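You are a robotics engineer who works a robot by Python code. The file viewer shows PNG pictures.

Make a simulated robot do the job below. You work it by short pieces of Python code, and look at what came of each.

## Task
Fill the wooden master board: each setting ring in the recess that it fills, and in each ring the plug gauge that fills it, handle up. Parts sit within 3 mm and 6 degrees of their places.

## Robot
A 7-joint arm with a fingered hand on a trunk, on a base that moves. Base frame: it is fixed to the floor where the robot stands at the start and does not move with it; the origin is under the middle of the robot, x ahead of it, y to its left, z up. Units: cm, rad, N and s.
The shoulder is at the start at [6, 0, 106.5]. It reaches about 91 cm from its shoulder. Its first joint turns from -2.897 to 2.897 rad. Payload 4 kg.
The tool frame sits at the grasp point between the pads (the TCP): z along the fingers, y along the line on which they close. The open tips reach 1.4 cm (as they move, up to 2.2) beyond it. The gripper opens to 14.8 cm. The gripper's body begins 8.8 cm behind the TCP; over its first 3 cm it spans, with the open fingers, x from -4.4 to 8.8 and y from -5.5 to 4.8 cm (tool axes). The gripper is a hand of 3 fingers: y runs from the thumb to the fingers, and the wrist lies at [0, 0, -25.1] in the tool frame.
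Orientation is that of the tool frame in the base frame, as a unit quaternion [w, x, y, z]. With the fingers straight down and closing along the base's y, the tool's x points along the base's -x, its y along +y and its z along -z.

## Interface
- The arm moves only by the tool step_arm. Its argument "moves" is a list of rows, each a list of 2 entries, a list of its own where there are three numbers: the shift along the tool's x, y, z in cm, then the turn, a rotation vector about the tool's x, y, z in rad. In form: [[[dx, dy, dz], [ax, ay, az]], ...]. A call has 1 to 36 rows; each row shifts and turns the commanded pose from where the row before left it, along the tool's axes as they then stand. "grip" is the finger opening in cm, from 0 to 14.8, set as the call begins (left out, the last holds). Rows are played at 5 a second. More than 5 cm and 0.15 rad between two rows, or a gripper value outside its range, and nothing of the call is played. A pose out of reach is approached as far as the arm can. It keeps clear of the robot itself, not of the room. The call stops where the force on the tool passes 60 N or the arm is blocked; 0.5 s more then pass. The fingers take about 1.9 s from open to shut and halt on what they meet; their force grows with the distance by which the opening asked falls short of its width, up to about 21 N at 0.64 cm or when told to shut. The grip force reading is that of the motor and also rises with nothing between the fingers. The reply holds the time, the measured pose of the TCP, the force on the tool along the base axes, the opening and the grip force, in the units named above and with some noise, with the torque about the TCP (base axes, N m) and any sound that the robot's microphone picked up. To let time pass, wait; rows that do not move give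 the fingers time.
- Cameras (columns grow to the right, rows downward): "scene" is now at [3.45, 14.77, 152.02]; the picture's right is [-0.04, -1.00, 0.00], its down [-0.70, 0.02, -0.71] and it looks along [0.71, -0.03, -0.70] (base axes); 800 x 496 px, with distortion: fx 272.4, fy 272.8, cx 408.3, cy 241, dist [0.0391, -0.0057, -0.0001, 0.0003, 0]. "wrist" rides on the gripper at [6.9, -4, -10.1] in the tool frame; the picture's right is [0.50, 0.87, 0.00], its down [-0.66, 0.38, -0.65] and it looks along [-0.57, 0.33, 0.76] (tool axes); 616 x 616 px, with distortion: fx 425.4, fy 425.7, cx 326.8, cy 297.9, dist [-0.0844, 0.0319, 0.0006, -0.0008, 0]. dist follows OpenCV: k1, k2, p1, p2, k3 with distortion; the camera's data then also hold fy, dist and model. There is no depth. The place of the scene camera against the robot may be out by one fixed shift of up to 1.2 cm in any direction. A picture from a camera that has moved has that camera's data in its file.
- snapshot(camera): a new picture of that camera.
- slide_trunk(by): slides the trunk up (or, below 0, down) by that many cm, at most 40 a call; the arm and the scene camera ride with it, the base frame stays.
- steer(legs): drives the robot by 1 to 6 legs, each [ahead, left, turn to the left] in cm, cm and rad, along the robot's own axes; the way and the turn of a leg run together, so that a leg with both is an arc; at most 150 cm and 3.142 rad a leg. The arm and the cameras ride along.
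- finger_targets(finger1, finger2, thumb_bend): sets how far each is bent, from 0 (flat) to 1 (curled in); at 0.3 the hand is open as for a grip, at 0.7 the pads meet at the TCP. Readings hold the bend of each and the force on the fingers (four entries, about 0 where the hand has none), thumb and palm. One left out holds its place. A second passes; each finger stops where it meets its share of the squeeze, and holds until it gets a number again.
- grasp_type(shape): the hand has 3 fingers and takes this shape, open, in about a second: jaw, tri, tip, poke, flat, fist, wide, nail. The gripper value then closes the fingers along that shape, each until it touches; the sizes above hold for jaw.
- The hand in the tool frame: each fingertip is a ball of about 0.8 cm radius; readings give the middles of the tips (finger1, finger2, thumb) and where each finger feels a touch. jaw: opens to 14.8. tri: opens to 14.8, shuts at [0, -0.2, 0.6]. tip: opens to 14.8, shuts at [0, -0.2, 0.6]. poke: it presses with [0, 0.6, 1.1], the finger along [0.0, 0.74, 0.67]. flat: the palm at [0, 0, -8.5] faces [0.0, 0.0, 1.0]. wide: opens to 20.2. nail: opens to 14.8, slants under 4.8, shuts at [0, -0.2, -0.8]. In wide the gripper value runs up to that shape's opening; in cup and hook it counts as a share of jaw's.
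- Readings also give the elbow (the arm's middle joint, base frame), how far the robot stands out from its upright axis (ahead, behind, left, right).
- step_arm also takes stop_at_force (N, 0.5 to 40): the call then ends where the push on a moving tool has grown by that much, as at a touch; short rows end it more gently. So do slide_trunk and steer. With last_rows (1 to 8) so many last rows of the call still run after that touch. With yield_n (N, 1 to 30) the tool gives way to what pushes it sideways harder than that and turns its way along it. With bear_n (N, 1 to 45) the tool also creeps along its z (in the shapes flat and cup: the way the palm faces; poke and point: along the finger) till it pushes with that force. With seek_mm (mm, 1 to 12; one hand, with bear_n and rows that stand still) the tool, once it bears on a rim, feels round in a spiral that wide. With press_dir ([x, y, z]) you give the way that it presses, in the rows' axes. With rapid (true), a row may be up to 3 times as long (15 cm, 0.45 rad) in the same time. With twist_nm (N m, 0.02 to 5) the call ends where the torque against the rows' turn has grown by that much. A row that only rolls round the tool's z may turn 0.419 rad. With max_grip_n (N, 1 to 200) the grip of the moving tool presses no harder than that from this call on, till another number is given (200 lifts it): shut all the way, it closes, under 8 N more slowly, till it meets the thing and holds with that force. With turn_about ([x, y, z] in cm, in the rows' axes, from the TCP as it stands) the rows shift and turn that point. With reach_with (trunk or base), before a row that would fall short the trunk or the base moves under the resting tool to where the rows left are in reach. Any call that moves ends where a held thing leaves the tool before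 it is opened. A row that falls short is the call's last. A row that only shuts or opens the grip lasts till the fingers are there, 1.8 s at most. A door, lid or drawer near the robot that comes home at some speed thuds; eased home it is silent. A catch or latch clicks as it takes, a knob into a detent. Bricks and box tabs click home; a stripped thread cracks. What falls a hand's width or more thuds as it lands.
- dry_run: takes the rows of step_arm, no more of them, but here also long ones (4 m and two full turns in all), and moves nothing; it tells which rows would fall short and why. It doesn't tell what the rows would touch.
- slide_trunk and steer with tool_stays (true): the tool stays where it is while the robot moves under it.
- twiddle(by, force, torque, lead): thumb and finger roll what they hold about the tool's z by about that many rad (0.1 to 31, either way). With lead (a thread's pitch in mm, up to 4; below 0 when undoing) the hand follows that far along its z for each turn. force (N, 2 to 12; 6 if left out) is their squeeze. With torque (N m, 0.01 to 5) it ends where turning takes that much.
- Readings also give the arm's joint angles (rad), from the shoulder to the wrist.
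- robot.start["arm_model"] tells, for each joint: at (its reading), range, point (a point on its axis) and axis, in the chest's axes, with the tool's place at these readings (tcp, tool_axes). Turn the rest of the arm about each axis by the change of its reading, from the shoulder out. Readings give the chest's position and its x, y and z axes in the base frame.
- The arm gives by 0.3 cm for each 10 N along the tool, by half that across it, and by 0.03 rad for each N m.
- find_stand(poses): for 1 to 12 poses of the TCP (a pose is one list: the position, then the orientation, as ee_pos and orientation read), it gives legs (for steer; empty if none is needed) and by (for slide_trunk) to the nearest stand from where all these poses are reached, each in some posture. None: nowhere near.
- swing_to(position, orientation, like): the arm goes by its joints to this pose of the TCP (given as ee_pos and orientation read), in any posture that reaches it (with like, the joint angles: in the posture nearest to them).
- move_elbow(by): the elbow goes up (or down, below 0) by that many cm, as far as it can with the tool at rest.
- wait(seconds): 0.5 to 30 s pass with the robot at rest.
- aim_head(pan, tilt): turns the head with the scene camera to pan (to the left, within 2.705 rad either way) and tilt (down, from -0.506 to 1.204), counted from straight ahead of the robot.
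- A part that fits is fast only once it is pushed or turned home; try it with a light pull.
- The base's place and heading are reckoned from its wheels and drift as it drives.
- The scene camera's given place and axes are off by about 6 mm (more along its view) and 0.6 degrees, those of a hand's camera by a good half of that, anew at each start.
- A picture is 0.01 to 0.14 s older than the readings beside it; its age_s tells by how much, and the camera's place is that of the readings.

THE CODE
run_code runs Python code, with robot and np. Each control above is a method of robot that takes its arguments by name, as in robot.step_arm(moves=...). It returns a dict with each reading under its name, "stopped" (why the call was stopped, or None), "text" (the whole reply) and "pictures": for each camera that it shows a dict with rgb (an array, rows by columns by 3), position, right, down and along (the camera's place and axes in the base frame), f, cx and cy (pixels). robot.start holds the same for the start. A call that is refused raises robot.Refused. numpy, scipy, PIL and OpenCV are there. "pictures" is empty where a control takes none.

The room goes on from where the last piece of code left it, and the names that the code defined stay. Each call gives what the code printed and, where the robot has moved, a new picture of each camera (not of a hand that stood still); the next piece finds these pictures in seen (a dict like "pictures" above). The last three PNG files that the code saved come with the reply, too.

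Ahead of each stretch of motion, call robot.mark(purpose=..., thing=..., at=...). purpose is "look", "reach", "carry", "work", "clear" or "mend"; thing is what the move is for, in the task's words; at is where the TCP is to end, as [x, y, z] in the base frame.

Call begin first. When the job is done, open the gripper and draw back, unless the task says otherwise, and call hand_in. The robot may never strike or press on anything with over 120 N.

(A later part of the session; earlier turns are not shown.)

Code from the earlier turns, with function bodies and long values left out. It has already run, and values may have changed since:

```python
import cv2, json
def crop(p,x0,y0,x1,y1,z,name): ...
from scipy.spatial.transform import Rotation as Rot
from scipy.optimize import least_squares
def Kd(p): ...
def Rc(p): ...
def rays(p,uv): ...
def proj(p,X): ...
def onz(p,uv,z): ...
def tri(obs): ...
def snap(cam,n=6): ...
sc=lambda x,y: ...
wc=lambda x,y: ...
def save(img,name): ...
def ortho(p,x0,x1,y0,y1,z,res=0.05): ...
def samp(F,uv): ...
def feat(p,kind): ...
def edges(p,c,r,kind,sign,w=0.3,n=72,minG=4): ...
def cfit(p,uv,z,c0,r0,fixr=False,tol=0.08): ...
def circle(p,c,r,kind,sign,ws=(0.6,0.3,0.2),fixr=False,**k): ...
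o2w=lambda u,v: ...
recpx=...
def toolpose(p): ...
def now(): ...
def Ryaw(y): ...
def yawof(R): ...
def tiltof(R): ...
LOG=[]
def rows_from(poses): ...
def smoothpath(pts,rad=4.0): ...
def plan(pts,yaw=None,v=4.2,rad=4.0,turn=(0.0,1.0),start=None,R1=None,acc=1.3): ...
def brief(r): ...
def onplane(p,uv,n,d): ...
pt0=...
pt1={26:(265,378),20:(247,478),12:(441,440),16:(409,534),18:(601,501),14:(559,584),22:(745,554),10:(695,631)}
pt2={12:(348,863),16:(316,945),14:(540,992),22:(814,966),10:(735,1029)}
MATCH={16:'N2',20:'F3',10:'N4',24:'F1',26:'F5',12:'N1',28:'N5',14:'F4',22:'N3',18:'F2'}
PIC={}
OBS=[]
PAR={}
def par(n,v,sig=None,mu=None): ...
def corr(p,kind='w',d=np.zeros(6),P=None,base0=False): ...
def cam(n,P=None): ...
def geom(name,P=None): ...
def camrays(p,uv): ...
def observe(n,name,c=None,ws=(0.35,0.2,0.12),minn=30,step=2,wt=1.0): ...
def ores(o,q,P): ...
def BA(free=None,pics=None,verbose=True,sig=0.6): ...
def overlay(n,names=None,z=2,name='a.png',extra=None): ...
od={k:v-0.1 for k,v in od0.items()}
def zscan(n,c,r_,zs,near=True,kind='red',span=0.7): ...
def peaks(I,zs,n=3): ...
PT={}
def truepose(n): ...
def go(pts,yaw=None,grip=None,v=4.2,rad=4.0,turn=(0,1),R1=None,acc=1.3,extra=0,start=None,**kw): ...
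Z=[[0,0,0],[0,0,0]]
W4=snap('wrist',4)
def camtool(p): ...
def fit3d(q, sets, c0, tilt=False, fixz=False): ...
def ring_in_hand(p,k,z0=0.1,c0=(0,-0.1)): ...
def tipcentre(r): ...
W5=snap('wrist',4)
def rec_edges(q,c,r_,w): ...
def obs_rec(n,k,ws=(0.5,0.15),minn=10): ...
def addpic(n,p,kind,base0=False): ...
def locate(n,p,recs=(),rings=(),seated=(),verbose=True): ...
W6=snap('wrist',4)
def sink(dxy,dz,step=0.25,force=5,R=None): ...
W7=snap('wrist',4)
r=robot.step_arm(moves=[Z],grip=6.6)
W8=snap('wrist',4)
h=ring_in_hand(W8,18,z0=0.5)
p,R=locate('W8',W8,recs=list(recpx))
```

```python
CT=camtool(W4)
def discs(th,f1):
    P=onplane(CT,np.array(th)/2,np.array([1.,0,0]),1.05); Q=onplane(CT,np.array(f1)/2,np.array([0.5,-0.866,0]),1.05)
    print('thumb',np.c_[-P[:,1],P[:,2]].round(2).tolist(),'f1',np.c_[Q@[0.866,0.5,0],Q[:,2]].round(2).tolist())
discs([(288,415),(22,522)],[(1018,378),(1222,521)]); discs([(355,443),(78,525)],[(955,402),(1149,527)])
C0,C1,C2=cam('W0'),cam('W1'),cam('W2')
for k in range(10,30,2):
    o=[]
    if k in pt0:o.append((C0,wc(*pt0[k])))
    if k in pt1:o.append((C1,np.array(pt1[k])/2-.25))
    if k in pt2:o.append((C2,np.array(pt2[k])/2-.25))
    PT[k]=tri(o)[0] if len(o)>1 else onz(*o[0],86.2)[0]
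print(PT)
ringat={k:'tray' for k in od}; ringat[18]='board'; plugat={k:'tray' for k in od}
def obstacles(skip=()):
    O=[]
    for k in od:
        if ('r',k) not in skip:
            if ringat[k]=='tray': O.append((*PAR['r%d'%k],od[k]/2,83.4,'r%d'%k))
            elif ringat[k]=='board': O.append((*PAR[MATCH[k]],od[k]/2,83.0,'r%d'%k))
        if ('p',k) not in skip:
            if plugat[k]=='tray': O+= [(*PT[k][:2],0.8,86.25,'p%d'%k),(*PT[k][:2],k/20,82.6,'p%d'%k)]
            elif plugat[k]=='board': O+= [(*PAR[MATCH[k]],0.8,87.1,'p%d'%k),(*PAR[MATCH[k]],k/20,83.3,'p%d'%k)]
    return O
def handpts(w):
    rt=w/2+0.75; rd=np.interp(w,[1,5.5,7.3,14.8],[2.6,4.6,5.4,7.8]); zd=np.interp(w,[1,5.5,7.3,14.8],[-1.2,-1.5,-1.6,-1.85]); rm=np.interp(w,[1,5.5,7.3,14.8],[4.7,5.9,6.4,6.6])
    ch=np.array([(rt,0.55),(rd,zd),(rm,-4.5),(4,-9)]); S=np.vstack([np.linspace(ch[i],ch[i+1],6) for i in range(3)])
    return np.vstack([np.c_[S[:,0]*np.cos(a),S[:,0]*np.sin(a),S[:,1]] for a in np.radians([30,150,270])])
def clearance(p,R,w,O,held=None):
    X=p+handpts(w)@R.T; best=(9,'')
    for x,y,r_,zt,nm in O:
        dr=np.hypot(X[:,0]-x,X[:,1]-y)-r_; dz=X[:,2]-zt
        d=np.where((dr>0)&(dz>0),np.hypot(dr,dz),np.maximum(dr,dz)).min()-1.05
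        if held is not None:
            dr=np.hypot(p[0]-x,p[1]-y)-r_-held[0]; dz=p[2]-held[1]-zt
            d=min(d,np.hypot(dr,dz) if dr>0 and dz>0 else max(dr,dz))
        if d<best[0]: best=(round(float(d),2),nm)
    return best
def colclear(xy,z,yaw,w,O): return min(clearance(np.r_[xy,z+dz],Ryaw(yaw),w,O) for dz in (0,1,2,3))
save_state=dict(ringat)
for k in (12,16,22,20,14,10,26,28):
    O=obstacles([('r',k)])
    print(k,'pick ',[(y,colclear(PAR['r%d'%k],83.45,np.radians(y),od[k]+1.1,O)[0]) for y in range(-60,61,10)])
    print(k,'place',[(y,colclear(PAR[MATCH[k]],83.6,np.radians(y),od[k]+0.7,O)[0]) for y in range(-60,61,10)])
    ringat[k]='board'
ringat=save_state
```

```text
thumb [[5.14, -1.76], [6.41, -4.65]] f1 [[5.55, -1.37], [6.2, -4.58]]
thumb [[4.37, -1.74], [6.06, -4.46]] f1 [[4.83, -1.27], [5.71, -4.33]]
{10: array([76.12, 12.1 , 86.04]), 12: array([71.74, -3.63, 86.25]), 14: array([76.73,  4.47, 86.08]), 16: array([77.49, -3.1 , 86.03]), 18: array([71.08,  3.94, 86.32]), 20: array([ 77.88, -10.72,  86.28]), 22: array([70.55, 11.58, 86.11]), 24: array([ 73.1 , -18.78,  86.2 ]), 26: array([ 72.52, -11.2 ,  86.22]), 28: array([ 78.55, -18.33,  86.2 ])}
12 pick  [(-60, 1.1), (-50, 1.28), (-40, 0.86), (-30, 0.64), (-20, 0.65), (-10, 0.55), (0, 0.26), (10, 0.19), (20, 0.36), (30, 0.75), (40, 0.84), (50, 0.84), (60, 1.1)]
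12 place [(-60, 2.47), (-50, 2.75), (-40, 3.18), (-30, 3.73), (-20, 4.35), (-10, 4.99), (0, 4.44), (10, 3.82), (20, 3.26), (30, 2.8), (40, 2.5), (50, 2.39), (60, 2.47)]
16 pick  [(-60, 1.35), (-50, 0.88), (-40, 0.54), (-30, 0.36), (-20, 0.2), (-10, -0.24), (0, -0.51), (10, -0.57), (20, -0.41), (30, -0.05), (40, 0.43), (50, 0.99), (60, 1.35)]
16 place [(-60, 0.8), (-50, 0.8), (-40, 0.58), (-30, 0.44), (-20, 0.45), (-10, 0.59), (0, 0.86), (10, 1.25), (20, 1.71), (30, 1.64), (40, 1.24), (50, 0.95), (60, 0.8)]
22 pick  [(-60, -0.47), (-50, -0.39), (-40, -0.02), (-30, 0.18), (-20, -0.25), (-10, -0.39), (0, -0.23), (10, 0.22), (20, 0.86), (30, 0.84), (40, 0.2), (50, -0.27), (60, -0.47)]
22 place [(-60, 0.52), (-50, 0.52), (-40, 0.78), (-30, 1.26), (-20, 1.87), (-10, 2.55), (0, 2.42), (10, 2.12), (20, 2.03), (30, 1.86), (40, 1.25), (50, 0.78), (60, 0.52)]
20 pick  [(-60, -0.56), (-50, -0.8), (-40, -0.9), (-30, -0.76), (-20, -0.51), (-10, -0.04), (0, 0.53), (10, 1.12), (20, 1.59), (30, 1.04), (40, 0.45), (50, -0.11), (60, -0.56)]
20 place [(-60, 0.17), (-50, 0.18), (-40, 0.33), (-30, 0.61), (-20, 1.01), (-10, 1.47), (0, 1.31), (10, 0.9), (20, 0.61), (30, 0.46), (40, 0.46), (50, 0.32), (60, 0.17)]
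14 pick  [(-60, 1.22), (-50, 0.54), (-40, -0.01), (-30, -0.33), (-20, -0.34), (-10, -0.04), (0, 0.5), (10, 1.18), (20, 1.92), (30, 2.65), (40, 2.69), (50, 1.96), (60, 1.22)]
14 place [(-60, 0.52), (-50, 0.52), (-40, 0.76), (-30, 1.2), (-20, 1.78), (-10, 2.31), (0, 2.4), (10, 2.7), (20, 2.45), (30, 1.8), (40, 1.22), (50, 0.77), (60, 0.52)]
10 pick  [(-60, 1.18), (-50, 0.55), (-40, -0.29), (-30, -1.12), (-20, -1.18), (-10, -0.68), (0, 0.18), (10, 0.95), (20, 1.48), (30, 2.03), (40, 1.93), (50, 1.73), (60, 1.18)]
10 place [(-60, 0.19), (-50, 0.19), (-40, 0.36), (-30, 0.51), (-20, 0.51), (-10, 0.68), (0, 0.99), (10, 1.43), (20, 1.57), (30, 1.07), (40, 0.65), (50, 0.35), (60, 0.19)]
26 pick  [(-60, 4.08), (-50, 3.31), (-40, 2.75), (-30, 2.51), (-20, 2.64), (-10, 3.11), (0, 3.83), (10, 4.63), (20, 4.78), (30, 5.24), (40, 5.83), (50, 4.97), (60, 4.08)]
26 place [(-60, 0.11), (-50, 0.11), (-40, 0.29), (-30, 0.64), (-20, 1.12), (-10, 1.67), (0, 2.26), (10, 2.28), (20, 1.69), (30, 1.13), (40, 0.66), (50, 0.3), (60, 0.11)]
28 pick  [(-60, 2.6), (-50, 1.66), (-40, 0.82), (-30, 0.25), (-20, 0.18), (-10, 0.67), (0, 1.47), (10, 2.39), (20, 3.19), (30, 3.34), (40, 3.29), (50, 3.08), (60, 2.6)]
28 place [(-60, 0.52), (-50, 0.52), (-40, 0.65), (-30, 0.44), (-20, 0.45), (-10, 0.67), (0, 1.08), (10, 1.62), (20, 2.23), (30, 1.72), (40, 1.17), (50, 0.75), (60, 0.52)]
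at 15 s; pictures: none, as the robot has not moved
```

```python
NP=[8]
def newpic(**kw):
    NP[0]+=1; n='W%d'%NP[0]; W=snap('wrist',3); p,R=locate(n,W,verbose=False,**kw)
    os_=[o for o in OBS if o['n']==n]
    e=np.concatenate([ores(o,cam(n),PAR) for o in os_]) if os_ else np.array([9.])
    print(' ',n,'true',p,'yaw %.1f'%np.degrees(yawof(R)),'tilt',np.round(tiltof(R)*1000,1),'rms %.2f'%np.sqrt(np.mean(e**2)),[(o['name'][0]+str(o['name'][1]),len(o['uv'])) for o in os_])
    return n,W,p,R
def pathclear(poses,w,O,held=None):
    best=(9,'')
    for (p0,R0_),(p1,R1) in zip(poses[:-1],poses[1:]):
        for t in (0.25,0.5,0.75,1): best=min(best,clearance(p0+(p1-p0)*t,R0_ if t<0.5 else R1,w,O,held))
    return best
def run(poses,**kw):
    r=robot.step_arm(moves=rows_from(poses),**kw); brief(r)
    if r['stopped'] and 'stop_at_force' not in kw: raise Exception(r['stopped'])
    return r
def arc(start,end,zt,yaw,w,O,held=None,minc=0.3,rad=4.0):
    p=start[0]
    for dz in (0,1,2,3,4):
        pts=[[p[0],p[1],zt+dz]]+([[end[0],end[1],zt+dz]] if zt+dz-end[2]>0.5 else [])+[end]
        poses=plan(pts,yaw,rad=rad,start=start,turn=(0.12,0.9))
        c=pathclear(poses,w,O,held)
        if c[0]>=minc: print('  path rows',len(poses)-1,'top',zt+dz,'clear',c); return poses
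    raise Exception('no clear path %s'%(c,))
STATE=dict(w=6.6,pose=truepose('W8'),last=[('r',18)])
def trayrings(p,R,but=None):
    out=[]
    q=corr(robot.snapshot(camera='wrist')['pictures']['wrist'])
    for k in od:
        if ringat[k]=='tray' and k!=but:
            X=np.r_[PAR['r%d'%k],PAR['zr']]
            if (X-q['position'])@q['along']>4:
                u=proj(q,X)[0]
                if 0<u[0]<616 and 0<u[1]<540: out.append(k)
    return out
def emptyrecs(): return [MATCH[k] for k in od if ringat[k]!='board']
def pick_ring(k,yaw,wo=1.2):
    yaw=np.radians(yaw); xy=PAR['r%d'%k]
    print('pick clearance',colclear(xy,83.45,yaw,od[k]+wo-0.1,obstacles([('r',k)])))
    robot.mark(purpose="reach",thing="setting ring %d"%k,at=[*xy.round(1),83.5])
    poses=arc(STATE['pose'],np.r_[xy,87.6],89.0,yaw,STATE['w'],obstacles(STATE['last']))
    run(poses)
    n,W,p,R=newpic(rings=trayrings(*now()))
    f=circle(cam(n),np.r_[xy,PAR['zr']],od[k]/2,'red',-1,ws=(0.3,0.12),fixr=True)
    print('  ring seen at',f['c'],f['n'],'map',xy)
    assert f['n']>30 and np.linalg.norm(f['c'][:2]-xy)<0.3
    tgt=np.r_[f['c'][:2]-(Ryaw(yaw)@[-0.05,-0.1,0])[:2],PAR['zr'][0]+0.1+0.05]
    run(plan([tgt],yaw,v=2.0,start=(p,R)),grip=od[k]+wo)
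    W=snap('wrist',2); h=ring_in_hand(W,k,z0=0.15)
    assert -0.15<h[2]<0.33 and np.hypot(*h[:2])<0.5, h
    r=robot.step_arm(moves=[Z],grip=max(0,od[k]-1.4)); brief(r); print('  ',r['finger forces'],r.get('touch'))
    assert abs(r['grip_width']-(od[k]-0.3))<0.35
    ringat[k]='hand'; STATE.update(w=od[k],pose=(tgt,now()[1]),last=[])
def carry_ring(k,yaw,gap=2.0):
    yaw=np.radians(yaw); xy=PAR[MATCH[k]]
    print('place clearance',colclear(xy,83.6,yaw,od[k]+0.6,obstacles()))
    robot.mark(purpose="carry",thing="setting ring %d"%k,at=[*xy.round(1),83.6])
    end=np.r_[xy-(Ryaw(yaw)@[-0.08,-0.13,0])[:2],PAR['zb'][0]+2.05+gap+0.25]
    poses=arc(STATE['pose'],end,89.5,yaw,od[k],obstacles(),held=(od[k]/2,2.1))
    r=run(poses); print('  ',r['finger forces'])
    n,W,p,R=newpic(recs=emptyrecs()); h=ring_in_hand(W,k,z0=0.15)
    print('  bottom',p+R@(h+[0,0,1.9]),'recess',xy)
    STATE.update(pose=(p,R),h=h,n=n,yaw=yaw)
pick_ring(12,25); carry_ring(12,25)
overlay(STATE['n'],extra=[geom(('rec',k))[:2] for k in ['N1']])
```

```text
pick clearance (0.53, 'r28')
  path rows 14 top 89.0 clear (2.94, 'r28')
t 18.5 stop None | tcp [63.21  3.33 87.82] ee [63.04, 3.32, 87.71] yaw 0.434 tilt [-5.8 -6.4] | F [0.2, -0.2, -0.3] grip 6.6 0.0
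  W9 true [63.17  3.23 87.84] yaw 24.9 tilt [-5.4 -8.7] rms 0.70 [('ro10', 32), ('ro12', 36), ('ro28', 24), ('ro14', 19)]
  ring seen at [63.28  3.29 83.29] 66 map [63.27  3.3 ]
t 19.8 stop None | tcp [63.23  3.43 83.47] ee [63.06, 3.55, 83.43] yaw 0.437 tilt [-4.4  0.6] | F [0.0, 0.7, -0.4] grip 5.72 0.0
ring in hand [-0.06 -0.18  0.18] e 0.008 | with tilt [-0.07 -0.17  0.2 ] [-0.3 -0.1] e 0.008 | bore [-0.05 -0.19]
t 20.8 stop None | tcp [63.11  3.6  83.29] ee [63.08, 3.46, 83.38] yaw 0.437 tilt [-5.9  2.8] | F [0.6, -0.9, 0.4] grip 4.37 20.8
   [17.3, 17.8, 0.0, 0.0, 18.0, 0.0] [[2.03, 1.13, 0.55], [-1.98, 1.09, 0.53], [-0.13, -2.38, 0.48]]
place clearance (3.04, 'r18')
  path rows 16 top 89.5 clear (1.02, 'r28')
t 24.4 stop None | tcp [53.39 50.67 86.33] ee [53.19, 50.58, 86.3] yaw 0.434 tilt [ 6.3 -1.8] | F [-0.2, -0.6, -3.1] grip 4.42 21.0
   [15.8, 18.0, 0.0, 0.0, 19.3, 0.0]
  W10 true [53.45 50.57 86.24] yaw 24.9 tilt [ 6.8 -0.7] rms 0.20 [('recN2', 36), ('recF1', 30), ('recN1', 21)]
ring in hand [-0.19 -0.07  0.11] e 0.009 | with tilt [-0.26 -0.01  0.21] [-1.  -0.2] e 0.010 | bore [-0.19 -0.09]
  bottom [53.67 50.59 84.23] recess [53.62 50.39]
at 24 s; pictures: scene, wrist, a.png
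```

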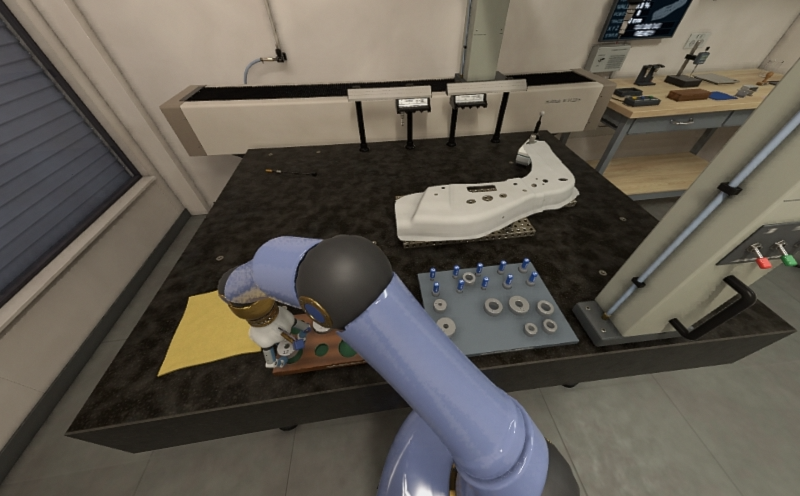

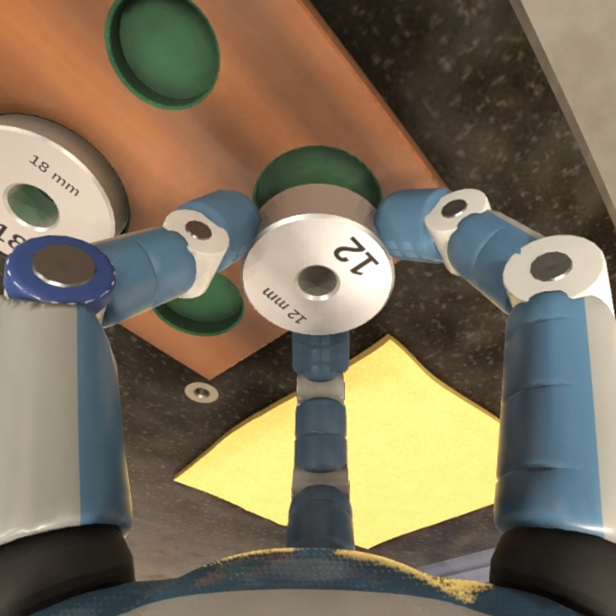

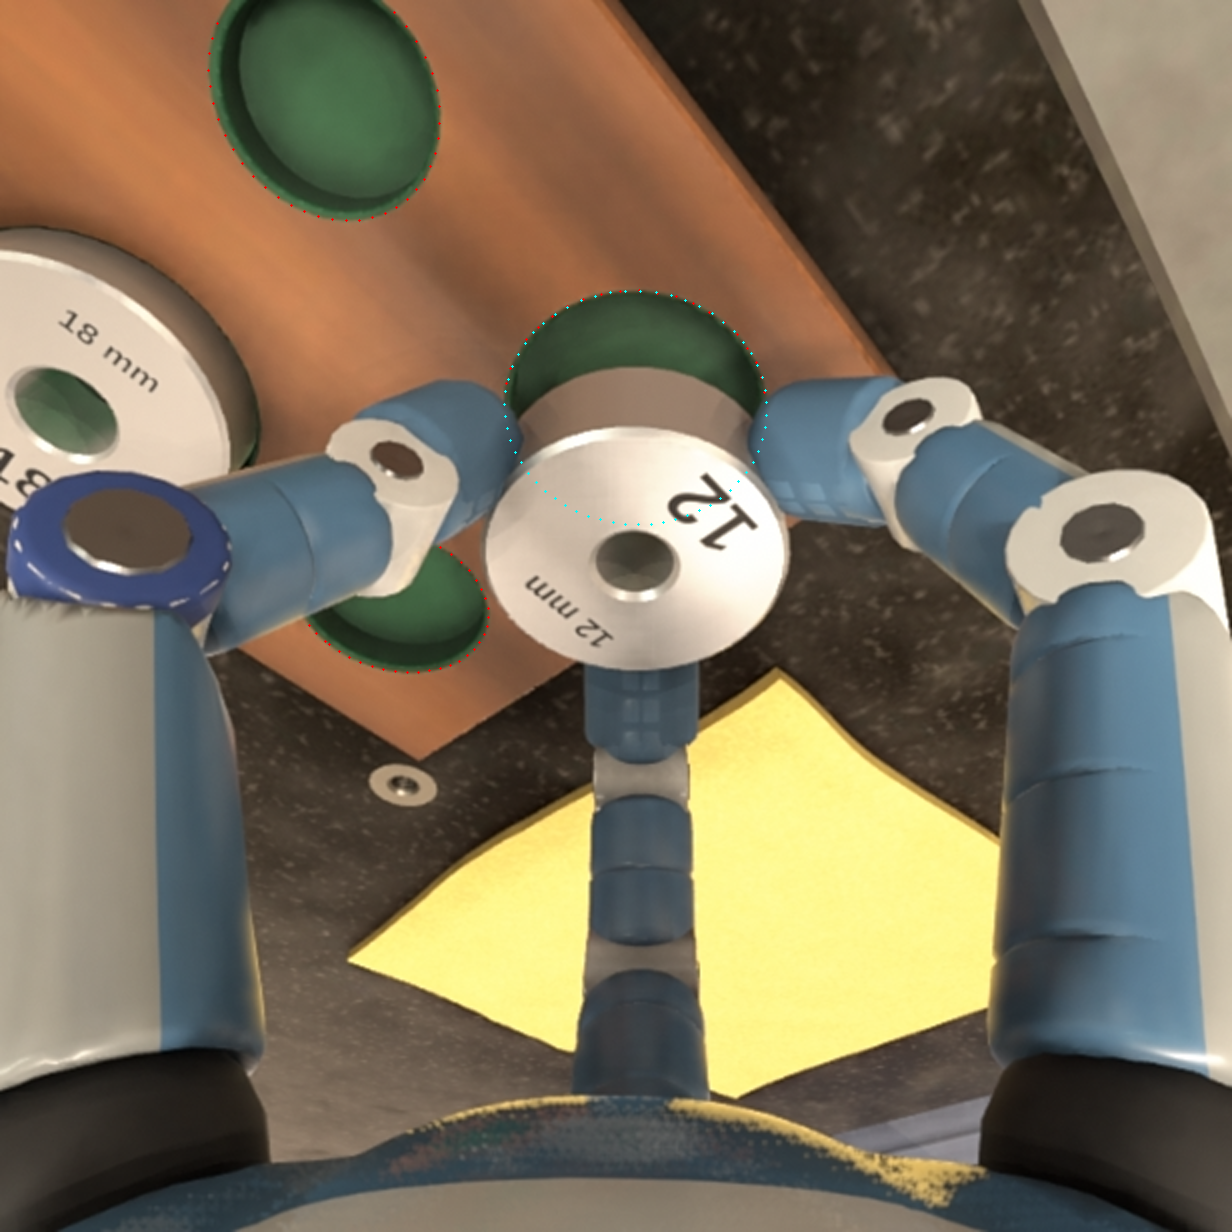

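```python
def line(start,end,yaw,steps):
    # straight descent; the sideways and turning correction is done in the first part
    p0,R0_=start; R1=Ryaw(yaw); u=np.r_[0,np.cumsum(steps)]/np.sum(steps); w=np.clip(u/0.55,0,1)
    rv=Rot.from_matrix(R0_.T@R1).as_rotvec()
    return [(np.r_[p0[:2]+(end[:2]-p0[:2])*b,p0[2]+(end[2]-p0[2])*a],R0_@Rot.from_rotvec(rv*b).as_matrix()) for a,b in zip(u,w)]
def seat_ring(k):
    p,R=STATE['pose']; h=STATE['h']; yaw=STATE['yaw']; xy=PAR[MATCH[k]]
    end=np.r_[xy-(Ryaw(yaw)@h)[:2],PAR['zb'][0]+1.63]
    r=run(line((p,R),end,yaw,[.45,.5,.45,.4,.3,.25,.2,.15]),stop_at_force=6)
    n,W,p,R=newpic(recs=emptyrecs()); h=ring_in_hand(W,k,z0=h[2]); b=p+R@(h+[0,0,1.9])
    print('  bottom',b,'recess',xy,'depth %.2f'%(PAR['zb'][0]-b[2]),r.get('touch'))
    STATE.update(pose=(p,R),h=h,n=n)
    return PAR['zb'][0]-b[2]
par('zs',82.88,0.3)
def release_ring(k):
    p,R=STATE['pose']
    robot.mark(purpose="clear",thing="setting ring %d"%k,at=[*p[:2].round(1),88])
    r=robot.step_arm(moves=[Z],grip=od[k]+0.7); brief(r)
    n,W,p,R=newpic(recs=emptyrecs()); h=ring_in_hand(W,k,z0=0.7); t=p+R@(h-[0,0,0.1])
    print('  ring top',t,'over board %.2f'%(t[2]-PAR['zb'][0]),'off',t[:2]-PAR[MATCH[k]])
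    ringat[k]='board'; par('s%d'%k,t[:2]); STATE.update(pose=(p,R),w=od[k]+0.7,last=[('r',k)],n=n)
    return t[2]-PAR['zb'][0]
par('s18',[61.63,43.83])
d=seat_ring(12)
if d>0.3: release_ring(12)
```

```text
t 26.2 stop None | tcp [53.47 50.49 83.75] ee [53.31, 50.55, 83.72] yaw 0.443 tilt [-3.3 -0. ] | F [0.8, 0.6, -0.3] grip 4.41 21.1
  W11 true [53.53 50.35 83.73] yaw 25.4 tilt [-1.2  2.5] rms 0.15 [('recN2', 41), ('recF1', 44)]
ring in hand [-0.2  -0.07  0.11] e 0.010 | with tilt [-0.3   0.    0.26] [-1.4 -0.2] e 0.010 | bore [-0.2  -0.08]
  bottom [53.73 50.38 81.72] recess [53.62 50.39] depth 0.28 [[1.93, 1.1, 0.53], [-2.15, 1.06, 0.44], [-0.11, -2.45, 0.43]]
at 26 s; pictures: scene, wrist
```

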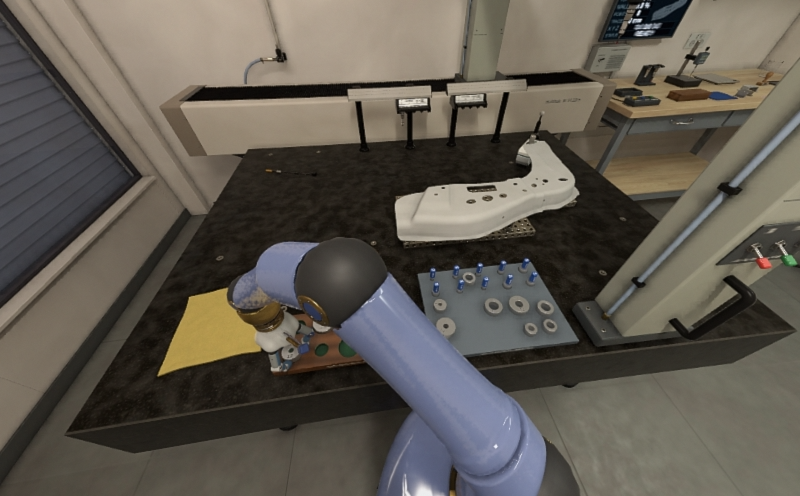

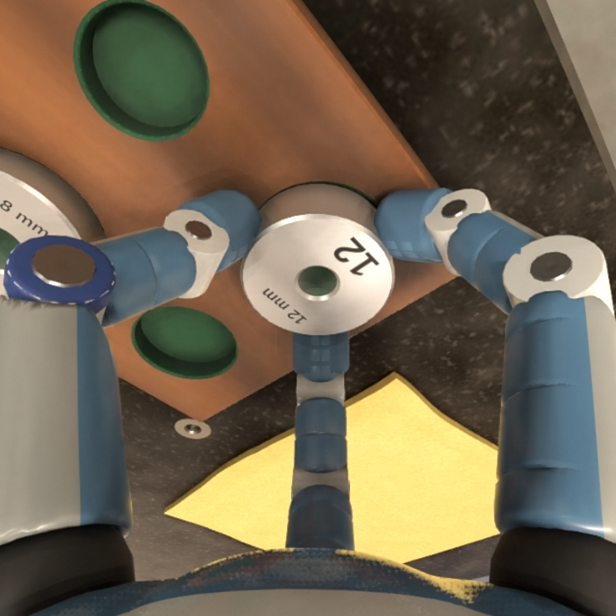

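```python
def nudge(k,dz):
    p,R=STATE['pose']; b=p+R@(STATE['h']+[0,0,1.9]); d=np.r_[PAR[MATCH[k]]-b[:2],-dz]
    r=robot.step_arm(moves=[[(R.T@d).tolist(),[0,0,0]]],stop_at_force=6); brief(r)
    n,W,p,R=newpic(recs=emptyrecs()); h=ring_in_hand(W,k,z0=STATE['h'][2]); b=p+R@(h+[0,0,1.9])
    print('  bottom',b,'depth %.2f'%(PAR['zb'][0]-b[2])); STATE.update(pose=(p,R),h=h,n=n)
    return PAR['zb'][0]-b[2]
d=nudge(12,0.15)
if d>0.3: release_ring(12)
```

```text
t 26.7 stop None | tcp [53.31 50.41 83.55] ee [53.31, 50.49, 83.59] yaw 0.442 tilt [-3.  -1.5] | F [0.5, 1.7, -0.1] grip 4.43 20.6
  W12 true [53.49 50.35 83.54] yaw 25.4 tilt [-0.4  1.8] rms 0.17 [('recN2', 41), ('recF1', 48)]
ring in hand [-0.2  -0.05  0.09] e 0.010 | with tilt [-0.3   0.04  0.24] [-1.5 -0.6] e 0.010 | bore [-0.2  -0.06]
  bottom [53.69 50.39 81.56] depth 0.44
t 28.1 stop None | tcp [53.37 50.46 83.61] ee [53.13, 50.3, 83.56] yaw 0.442 tilt [-0.5  2.3] | F [1.0, 0.2, 2.7] grip 5.45 0.1
  W13 true [53.41 50.34 83.52] yaw 25.4 tilt [1.9 5.6] rms 0.17 [('recN2', 42), ('recF1', 48)]
ring in hand [-0.55  0.04  0.97] e 0.007 | with tilt [-0.53  0.04  0.94] [ 0.2 -0.4] e 0.006 | bore [-0.48 -0.  ]
  ring top [53.89 50.62 82.66] over board 0.66 off [0.27 0.23]
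at 28 s; pictures: scene, wrist
```

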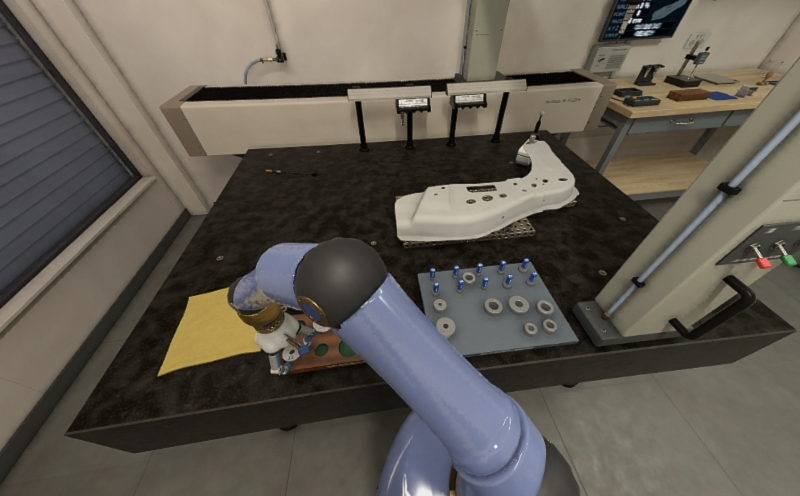

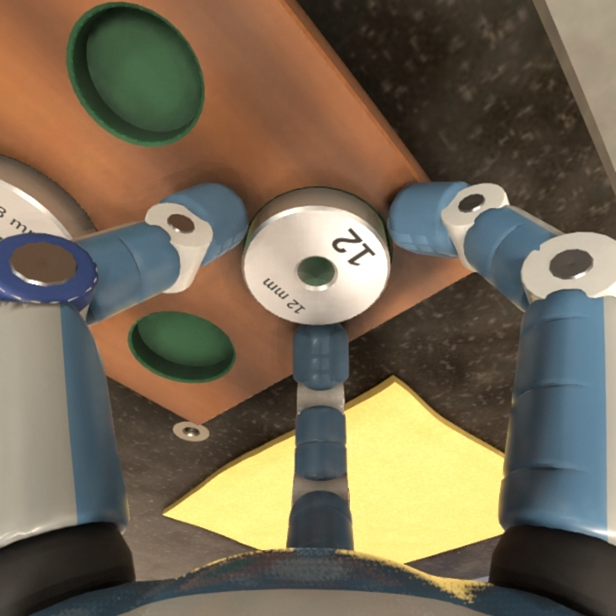

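```python
def drawc(q,box,z,circles,pts=(),name=None):
    x0,y0,x1,y1=box; im=cv2.resize(np.clip(q['rgb'][y0:y1,x0:x1],0,255).astype(np.uint8),None,fx=z,fy=z,interpolation=cv2.INTER_CUBIC)
    th=np.linspace(0,2*np.pi,48,endpoint=False)
    f=lambda u:(int(round((u[0]-x0+.5)*z-.5)),int(round((u[1]-y0+.5)*z-.5)))
    for c,r_,col in circles:
        for u in proj(q,np.asarray(c)+np.c_[np.cos(th),np.sin(th),0*th]*r_):
            if np.all(np.abs(u)<3000): cv2.circle(im,f(u),1,col,-1)
    for u in pts: cv2.circle(im,f(u),2,(255,0,0),-1)
    if name: save(im,name)
    return im
q=cam('W13'); c=np.r_[PAR['N1'],82.88]
drawc(q,(230,175,405,340),7,[(c,2.35,(0,255,255)),(c,0.6,(0,255,255))],edges(q,c,2.35,'red',-1,0.25),'a.png')
q=camtool(PIC['W10']['p']); c=np.array([-0.19,-0.07,0.11])
drawc(q,(230,175,405,340),7,[(c,2.35,(0,255,255)),(c,0.6,(0,255,255)),(c+[0,0,1.8],2.35,(0,255,0))],edges(q,c,2.35,'red',-1,0.25),'b.png')
```

```text
at 28 s; pictures: a.png, b.png
```

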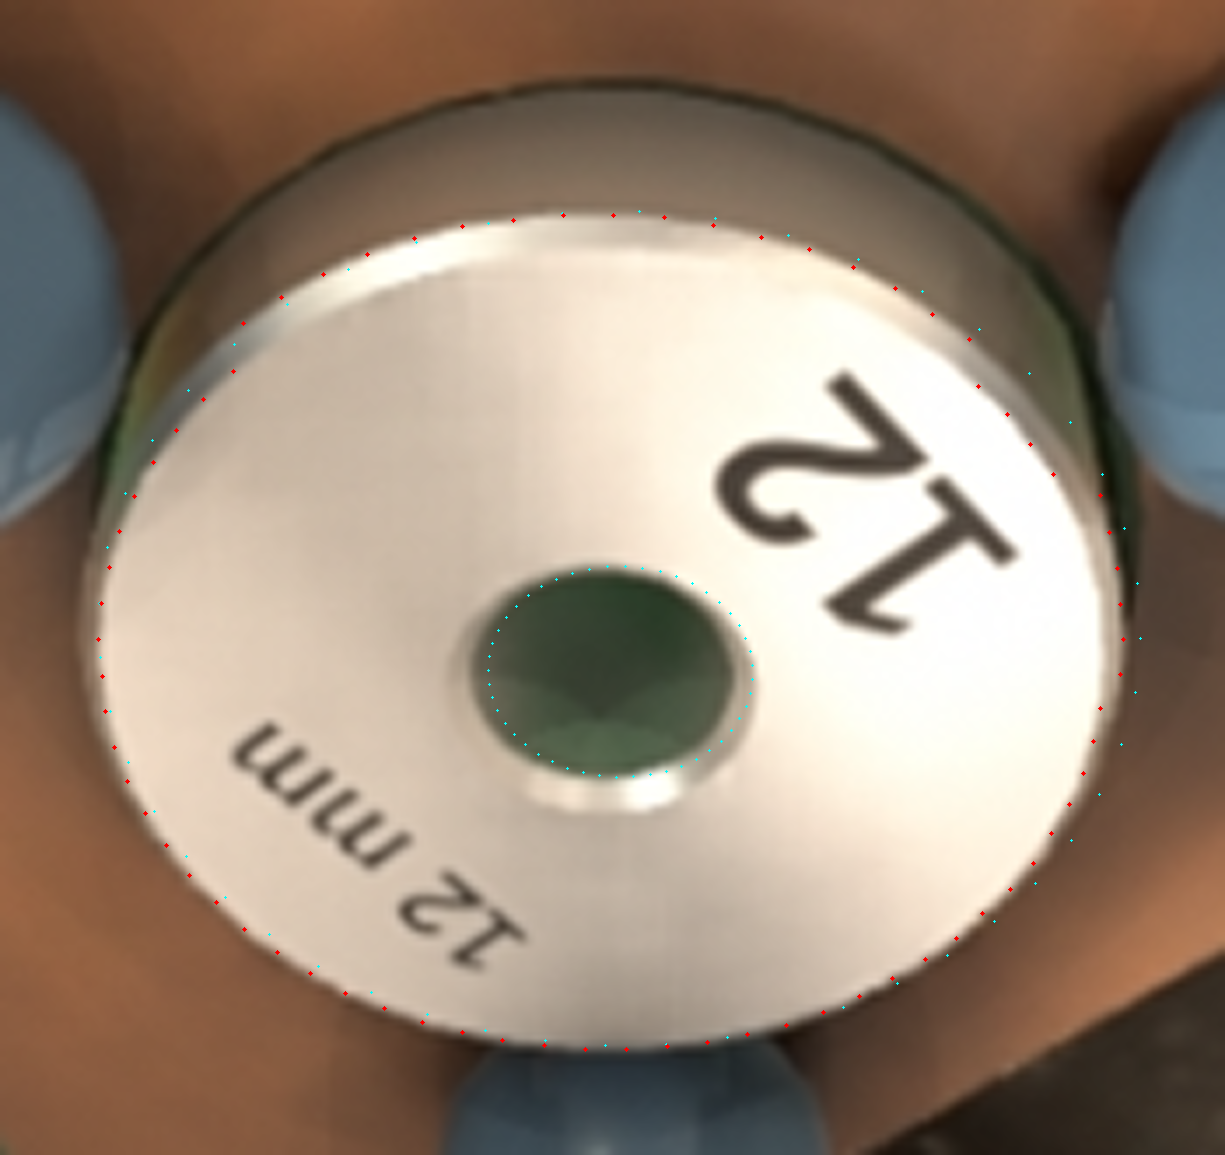

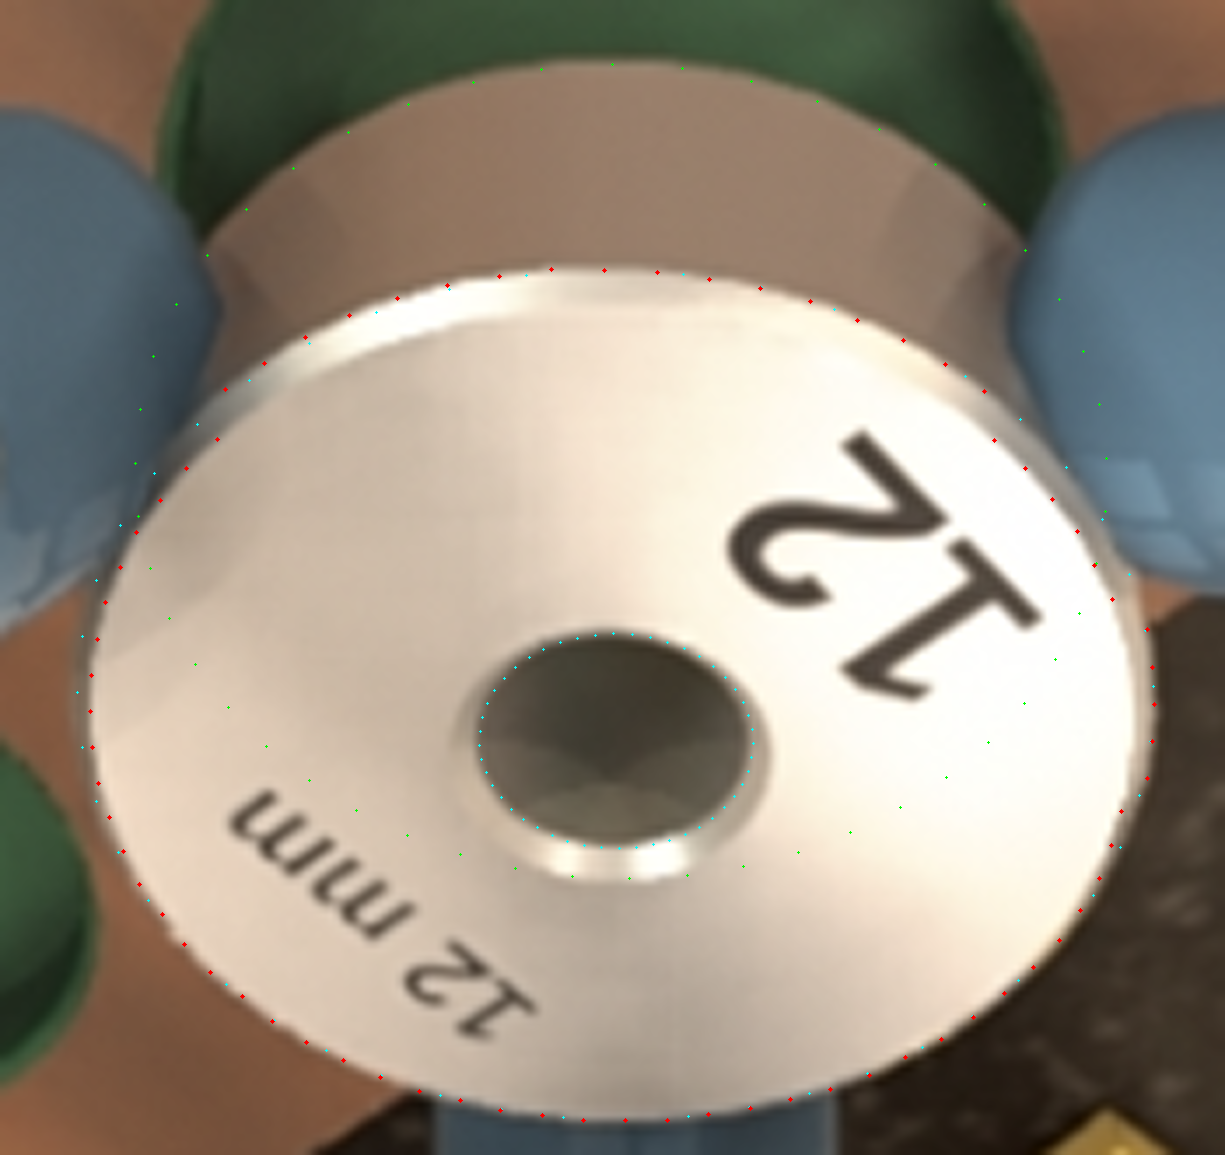

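```python
CH=0.1
def ringfit(q,k,c0,up,fixz=False,ws=(0.45,0.25,0.2),zsig=1.0,bore=True):
    # up=+1 in the base frame, -1 in the tool frame; c is the centre of the lower edge of the top chamfer
    c=np.array(c0,float); z0=c[2]
    for w in ws:
        uo=edges(q,c,od[k]/2-0.03,'red',-1,w,n=120); ui=edges(q,c,k/20+0.02,'red',1,min(w,0.2),n=60) if bore else np.zeros((0,2))
        if len(uo)<20: return None
        do=rays(q,uo); di=rays(q,ui) if len(ui) else np.zeros((0,3))
        def rad(d,c,dz):
            X=q['position']+d*((c[2]+dz-q['position'][2])/d[:,2])[:,None]; return np.linalg.norm(X[:,:2]-c[:2],axis=1)
        def f(c,mix=True):
            c=np.r_[c[:2],z0] if fixz else c
            out=[]
            for d,r_,s_ in ((do,od[k]/2,-1),(di,k/20,1)):
                a=rad(d,c,0)-r_; b=rad(d,c,up*CH)-(r_+s_*CH)
                out.append(np.where((np.abs(b)<np.abs(a))&mix,b,a))
            return np.concatenate(out+[[(c[2]-z0)*0.01/zsig]])
        c1=least_squares(lambda c:f(c,False),c,loss='cauchy',f_scale=0.03).x
        ray=(c1-q['position'])/abs(c1[2]-q['position'][2])
        S=[least_squares(f,c1+ray*t,loss='cauchy',f_scale=0.012) for t in ((0,) if fixz else (0,-0.2,-0.4))]
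        s_=min(S,key=lambda s:s.cost); c=s_.x.copy()
        if fixz: c[2]=z0
    return c,float(np.median(np.abs(s_.fun))),int((np.abs(s_.fun)<0.025).sum()),len(s_.fun)
def ring_in_hand(p,k,z0=0.1,c0=(-0.05,-0.1)):
    c,e,n,m=ringfit(camtool(p),k,[*c0,z0],-1); print('  ring in hand',c,'e %.3f'%e,n,m); return c
for n,k,z0 in (('W3',18,.1),('W4',18,.1),('W5',18,.1),('W6',18,.1),('W7',18,.1),('W8',18,.7),('W10',12,.1),('W11',12,.1),('W12',12,.1),('W13',12,.7)):
    h=ring_in_hand(PIC[n]['p'],k,z0); p,R=truepose(n); t=p+R@h; print(n,'top',t[2]+0.1-PAR['zb'][0],t[:2]-PAR[MATCH[k]])
```

```text
ring in hand [ 0.03 -0.14  0.07] e 0.005 175 180
W3 top 1.4097247829978699 [ -5.25 -46.34]
  ring in hand [-0.05 -0.11 -0.01] e 0.005 179 181
W4 top 1.4592658018585212 [ -5.17 -46.31]
  ring in hand [-0.1  -0.16  0.02] e 0.007 175 181
W5 top 7.199834507891126 [-0.03 -0.13]
  ring in hand [-0.12 -0.17  0.02] e 0.007 180 181
W6 top 2.4287390021143267 [-0.05 -0.1 ]
  ring in hand [-0.12 -0.17  0.02] e 0.007 181 181
W7 top 1.6441382720562672 [ 0.06 -0.  ]
  ring in hand [-0.11 -0.17  0.7 ] e 0.006 179 181
W8 top 1.0014558051325935 [ 0.04 -0.06]
  ring in hand [-0.15 -0.11  0.05] e 0.005 180 181
W10 top 4.290754799661514 [0.02 0.15]
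  ring in hand [-0.17 -0.1   0.07] e 0.006 180 181
W11 top 1.7712088696536767 [ 0.11 -0.05]
  ring in hand [-0.18 -0.08  0.05] e 0.005 180 181
W12 top 1.5996614138810514 [ 0.06 -0.03]
  ring in hand [-0.25 -0.12  0.63] e 0.006 178 181
W13 top 0.9932471222918053 [ 0.07 -0.04]
at 28 s; pictures: none, as the robot has not moved
```

```python
PAR['s12']=PAR['N1']+[0.07,-0.04]; PAR['s18']=PAR['F2']+[0.04,-0.06]; PAR['zs']=PAR['zb']+0.9
def seat_ring(k):
    p,R=STATE['pose']; h=STATE['h']; yaw=STATE['yaw']; xy=PAR[MATCH[k]]
    end=np.r_[xy-(Ryaw(yaw)@h)[:2]-[0.03,0],PAR['zb'][0]+1.53]
    r=run(line((p,R),end,yaw,[.45,.5,.5,.45,.35,.25,.2]),stop_at_force=7)
    n,W,p,R=newpic(recs=emptyrecs()); h=ring_in_hand(W,k,z0=h[2]); b=p+R@(h+[0,0,1.9])
    print('  bottom',b,'recess',xy,'depth %.2f'%(PAR['zb'][0]-b[2]))
    STATE.update(pose=(p,R),h=h,n=n)
    return PAR['zb'][0]-b[2]
def do_ring(k,y1,y2,wo=1.2):
    pick_ring(k,y1,wo); carry_ring(k,y2); d=seat_ring(k)
    if d>0.25: release_ring(k)
    else: print('NOT IN')
do_ring(20,18,12)
```

```text
pick clearance (1.55, 'r16')
  path rows 21 top 89.0 clear (2.98, 'r20')
t 32.7 stop None | tcp [ 57.43 -17.8   87.93] ee [57.44, -18.02, 87.91] yaw 0.307 tilt [-3.7  1. ] | F [0.6, 0.0, 0.9] grip 5.42 0.1
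  W14 true [ 57.41 -18.1   88.03] yaw 17.7 tilt [-2.9  2.9] rms 0.50 [('ro16', 34), ('ro20', 33), ('ro10', 22), ('ro26', 24), ('ro28', 36), ('ro22', 24)]
  ring seen at [ 57.74 -18.    83.29] 65 map [ 57.75 -17.99]
t 33.9 stop None | tcp [ 57.67 -17.85  83.31] ee [57.69, -17.83, 83.35] yaw 0.318 tilt [-4.3 -9.5] | F [0.5, 0.0, 0.6] grip 4.56 0.0
  ring in hand [ 0.01 -0.05  0.04] e 0.004 177 181
t 34.7 stop None | tcp [ 57.65 -17.85  83.3 ] ee [57.67, -17.84, 83.34] yaw 0.318 tilt [-3.8 -9.8] | F [0.0, -0.1, 0.2] grip 3.16 14.6
   [11.1, 10.3, 0.0, 0.0, 10.7, 0.0] [[1.44, 0.97, 0.48], [-1.52, 0.86, 0.54], [0.06, -1.66, 0.58]]
place clearance (1.88, 'r18')
  path rows 18 top 89.5 clear (1.5, 'r16')
t 38.8 stop None | tcp [62.22 37.07 86.32] ee [61.96, 37.05, 86.16] yaw 0.208 tilt [ 0.8 -2.8] | F [0.2, -0.9, -0.9] grip 3.23 21.0
   [18.5, 17.5, 0.0, 0.1, 17.8, 0.0]
  W15 true [62.17 37.02 86.14] yaw 12.0 tilt [ 0.9 -2.4] rms 0.25 [('recN2', 29), ('recF3', 23), ('recF4', 39), ('recN3', 28)]
  ring in hand [-0.05  0.07 -0.13] e 0.007 176 181
  bottom [62.2  37.09 84.37] recess [62.19 36.75]
t 40.6 stop None | tcp [62.25 36.7  83.69] ee [61.92, 36.67, 83.7] yaw 0.209 tilt [0.9 6.7] | F [-0.9, 1.1, -0.3] grip 3.2 20.9
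  W16 true [62.18 36.59 83.6 ] yaw 12.1 tilt [0.6 7.9] rms 0.22 [('recN2', 16), ('recF4', 47), ('recN3', 27)]
  ring in hand [-0.09  0.11 -0.11] e 0.007 176 181
  bottom [62.24 36.73 81.81] recess [62.19 36.75] depth 0.19
NOT IN
at 41 s; pictures: scene, wrist
```

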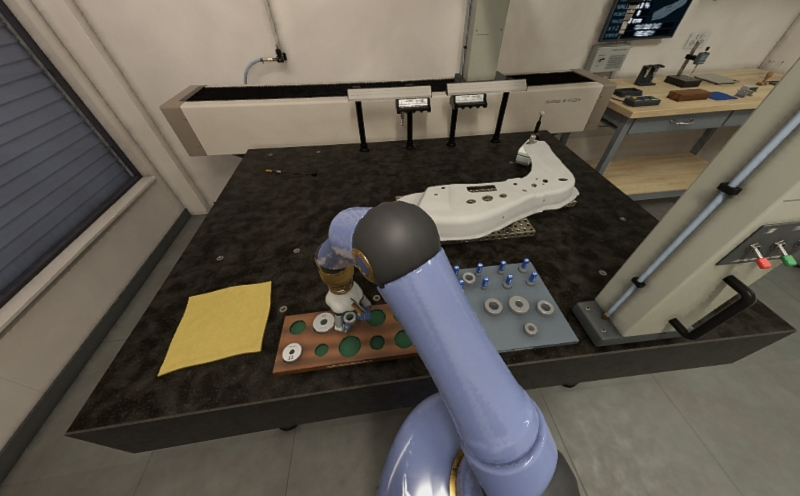

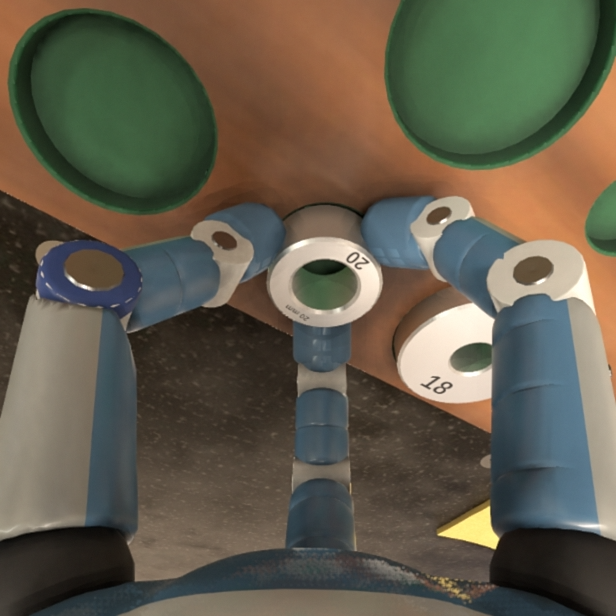

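```python
d=nudge(20,0.17)
if d>0.25: release_ring(20)
```

```text
t 41.0 stop None | tcp [62.25 36.71 83.64] ee [61.92, 36.68, 83.65] yaw 0.209 tilt [0.9 6.9] | F [-0.4, 0.2, 3.6] grip 3.2 21.0
  W17 true [62.18 36.61 83.58] yaw 12.1 tilt [0.7 7.8] rms 0.21 [('recN2', 16), ('recF4', 45), ('recN3', 27)]
  ring in hand [-0.06  0.08 -0.13] e 0.004 179 181
  bottom [62.22 36.71 81.81] depth 0.18
at 41 s; pictures: scene, wrist
```

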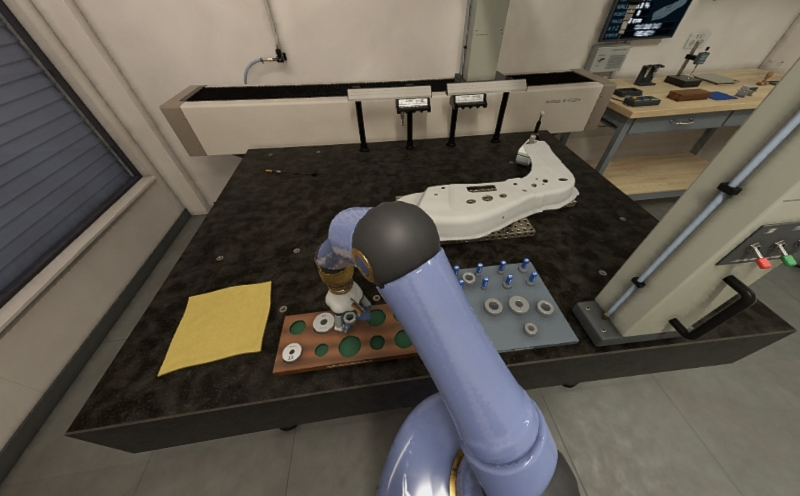

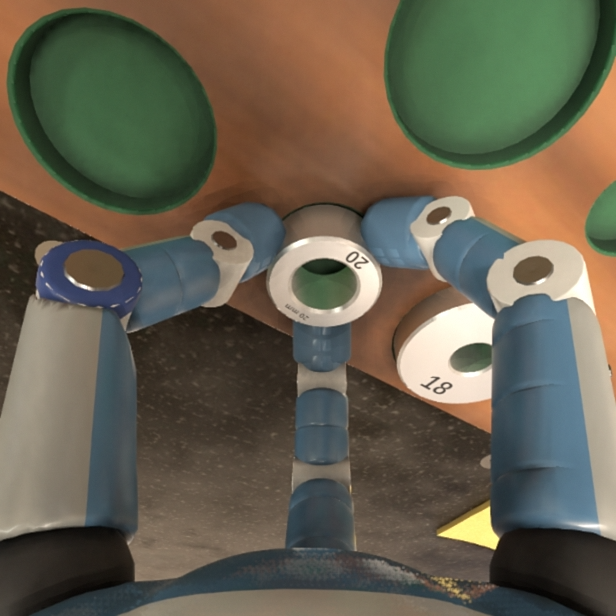

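```python
print(r['fingertips'] if 'fingertips' in r else '', LOG[-1][0]['fingertips'],LOG[-1][0].get('touch'))
release_ring(20)
CT=camtool(W4); discs([(450,481),(188,540)],[(881,432),(1066,541)])
```

```text
[[3.41, 1.93, 0.42], [-3.37, 1.87, 0.48], [0.03, -4.05, 0.64]] [[1.97, 1.23, 0.48], [-1.9, 1.13, 0.42], [0.04, -2.16, 0.53]] [[1.55, 1.01, 0.65], [-1.52, 0.99, 0.52], [-0.02, -1.69, 0.57]]
t 42.7 stop None | tcp [62.24 36.72 83.67] ee [61.92, 36.69, 83.68] yaw 0.209 tilt [1.  6.8] | F [-0.2, -0.4, 2.3] grip 4.29 0.0
  W18 true [62.17 36.62 83.59] yaw 12.1 tilt [0.8 7.5] rms 0.22 [('recN2', 10), ('recF4', 44), ('recN3', 27)]
  ring in hand [-0.11  0.17  0.69] e 0.007 176 181
  ring top [62.25 36.81 83.  ] over board 1.01 off [0.06 0.06]
thumb [[3.22, -1.67], [5.26, -4.15]] f1 [[3.92, -1.19], [5.07, -4.11]]
at 43 s; pictures: scene, wrist
```

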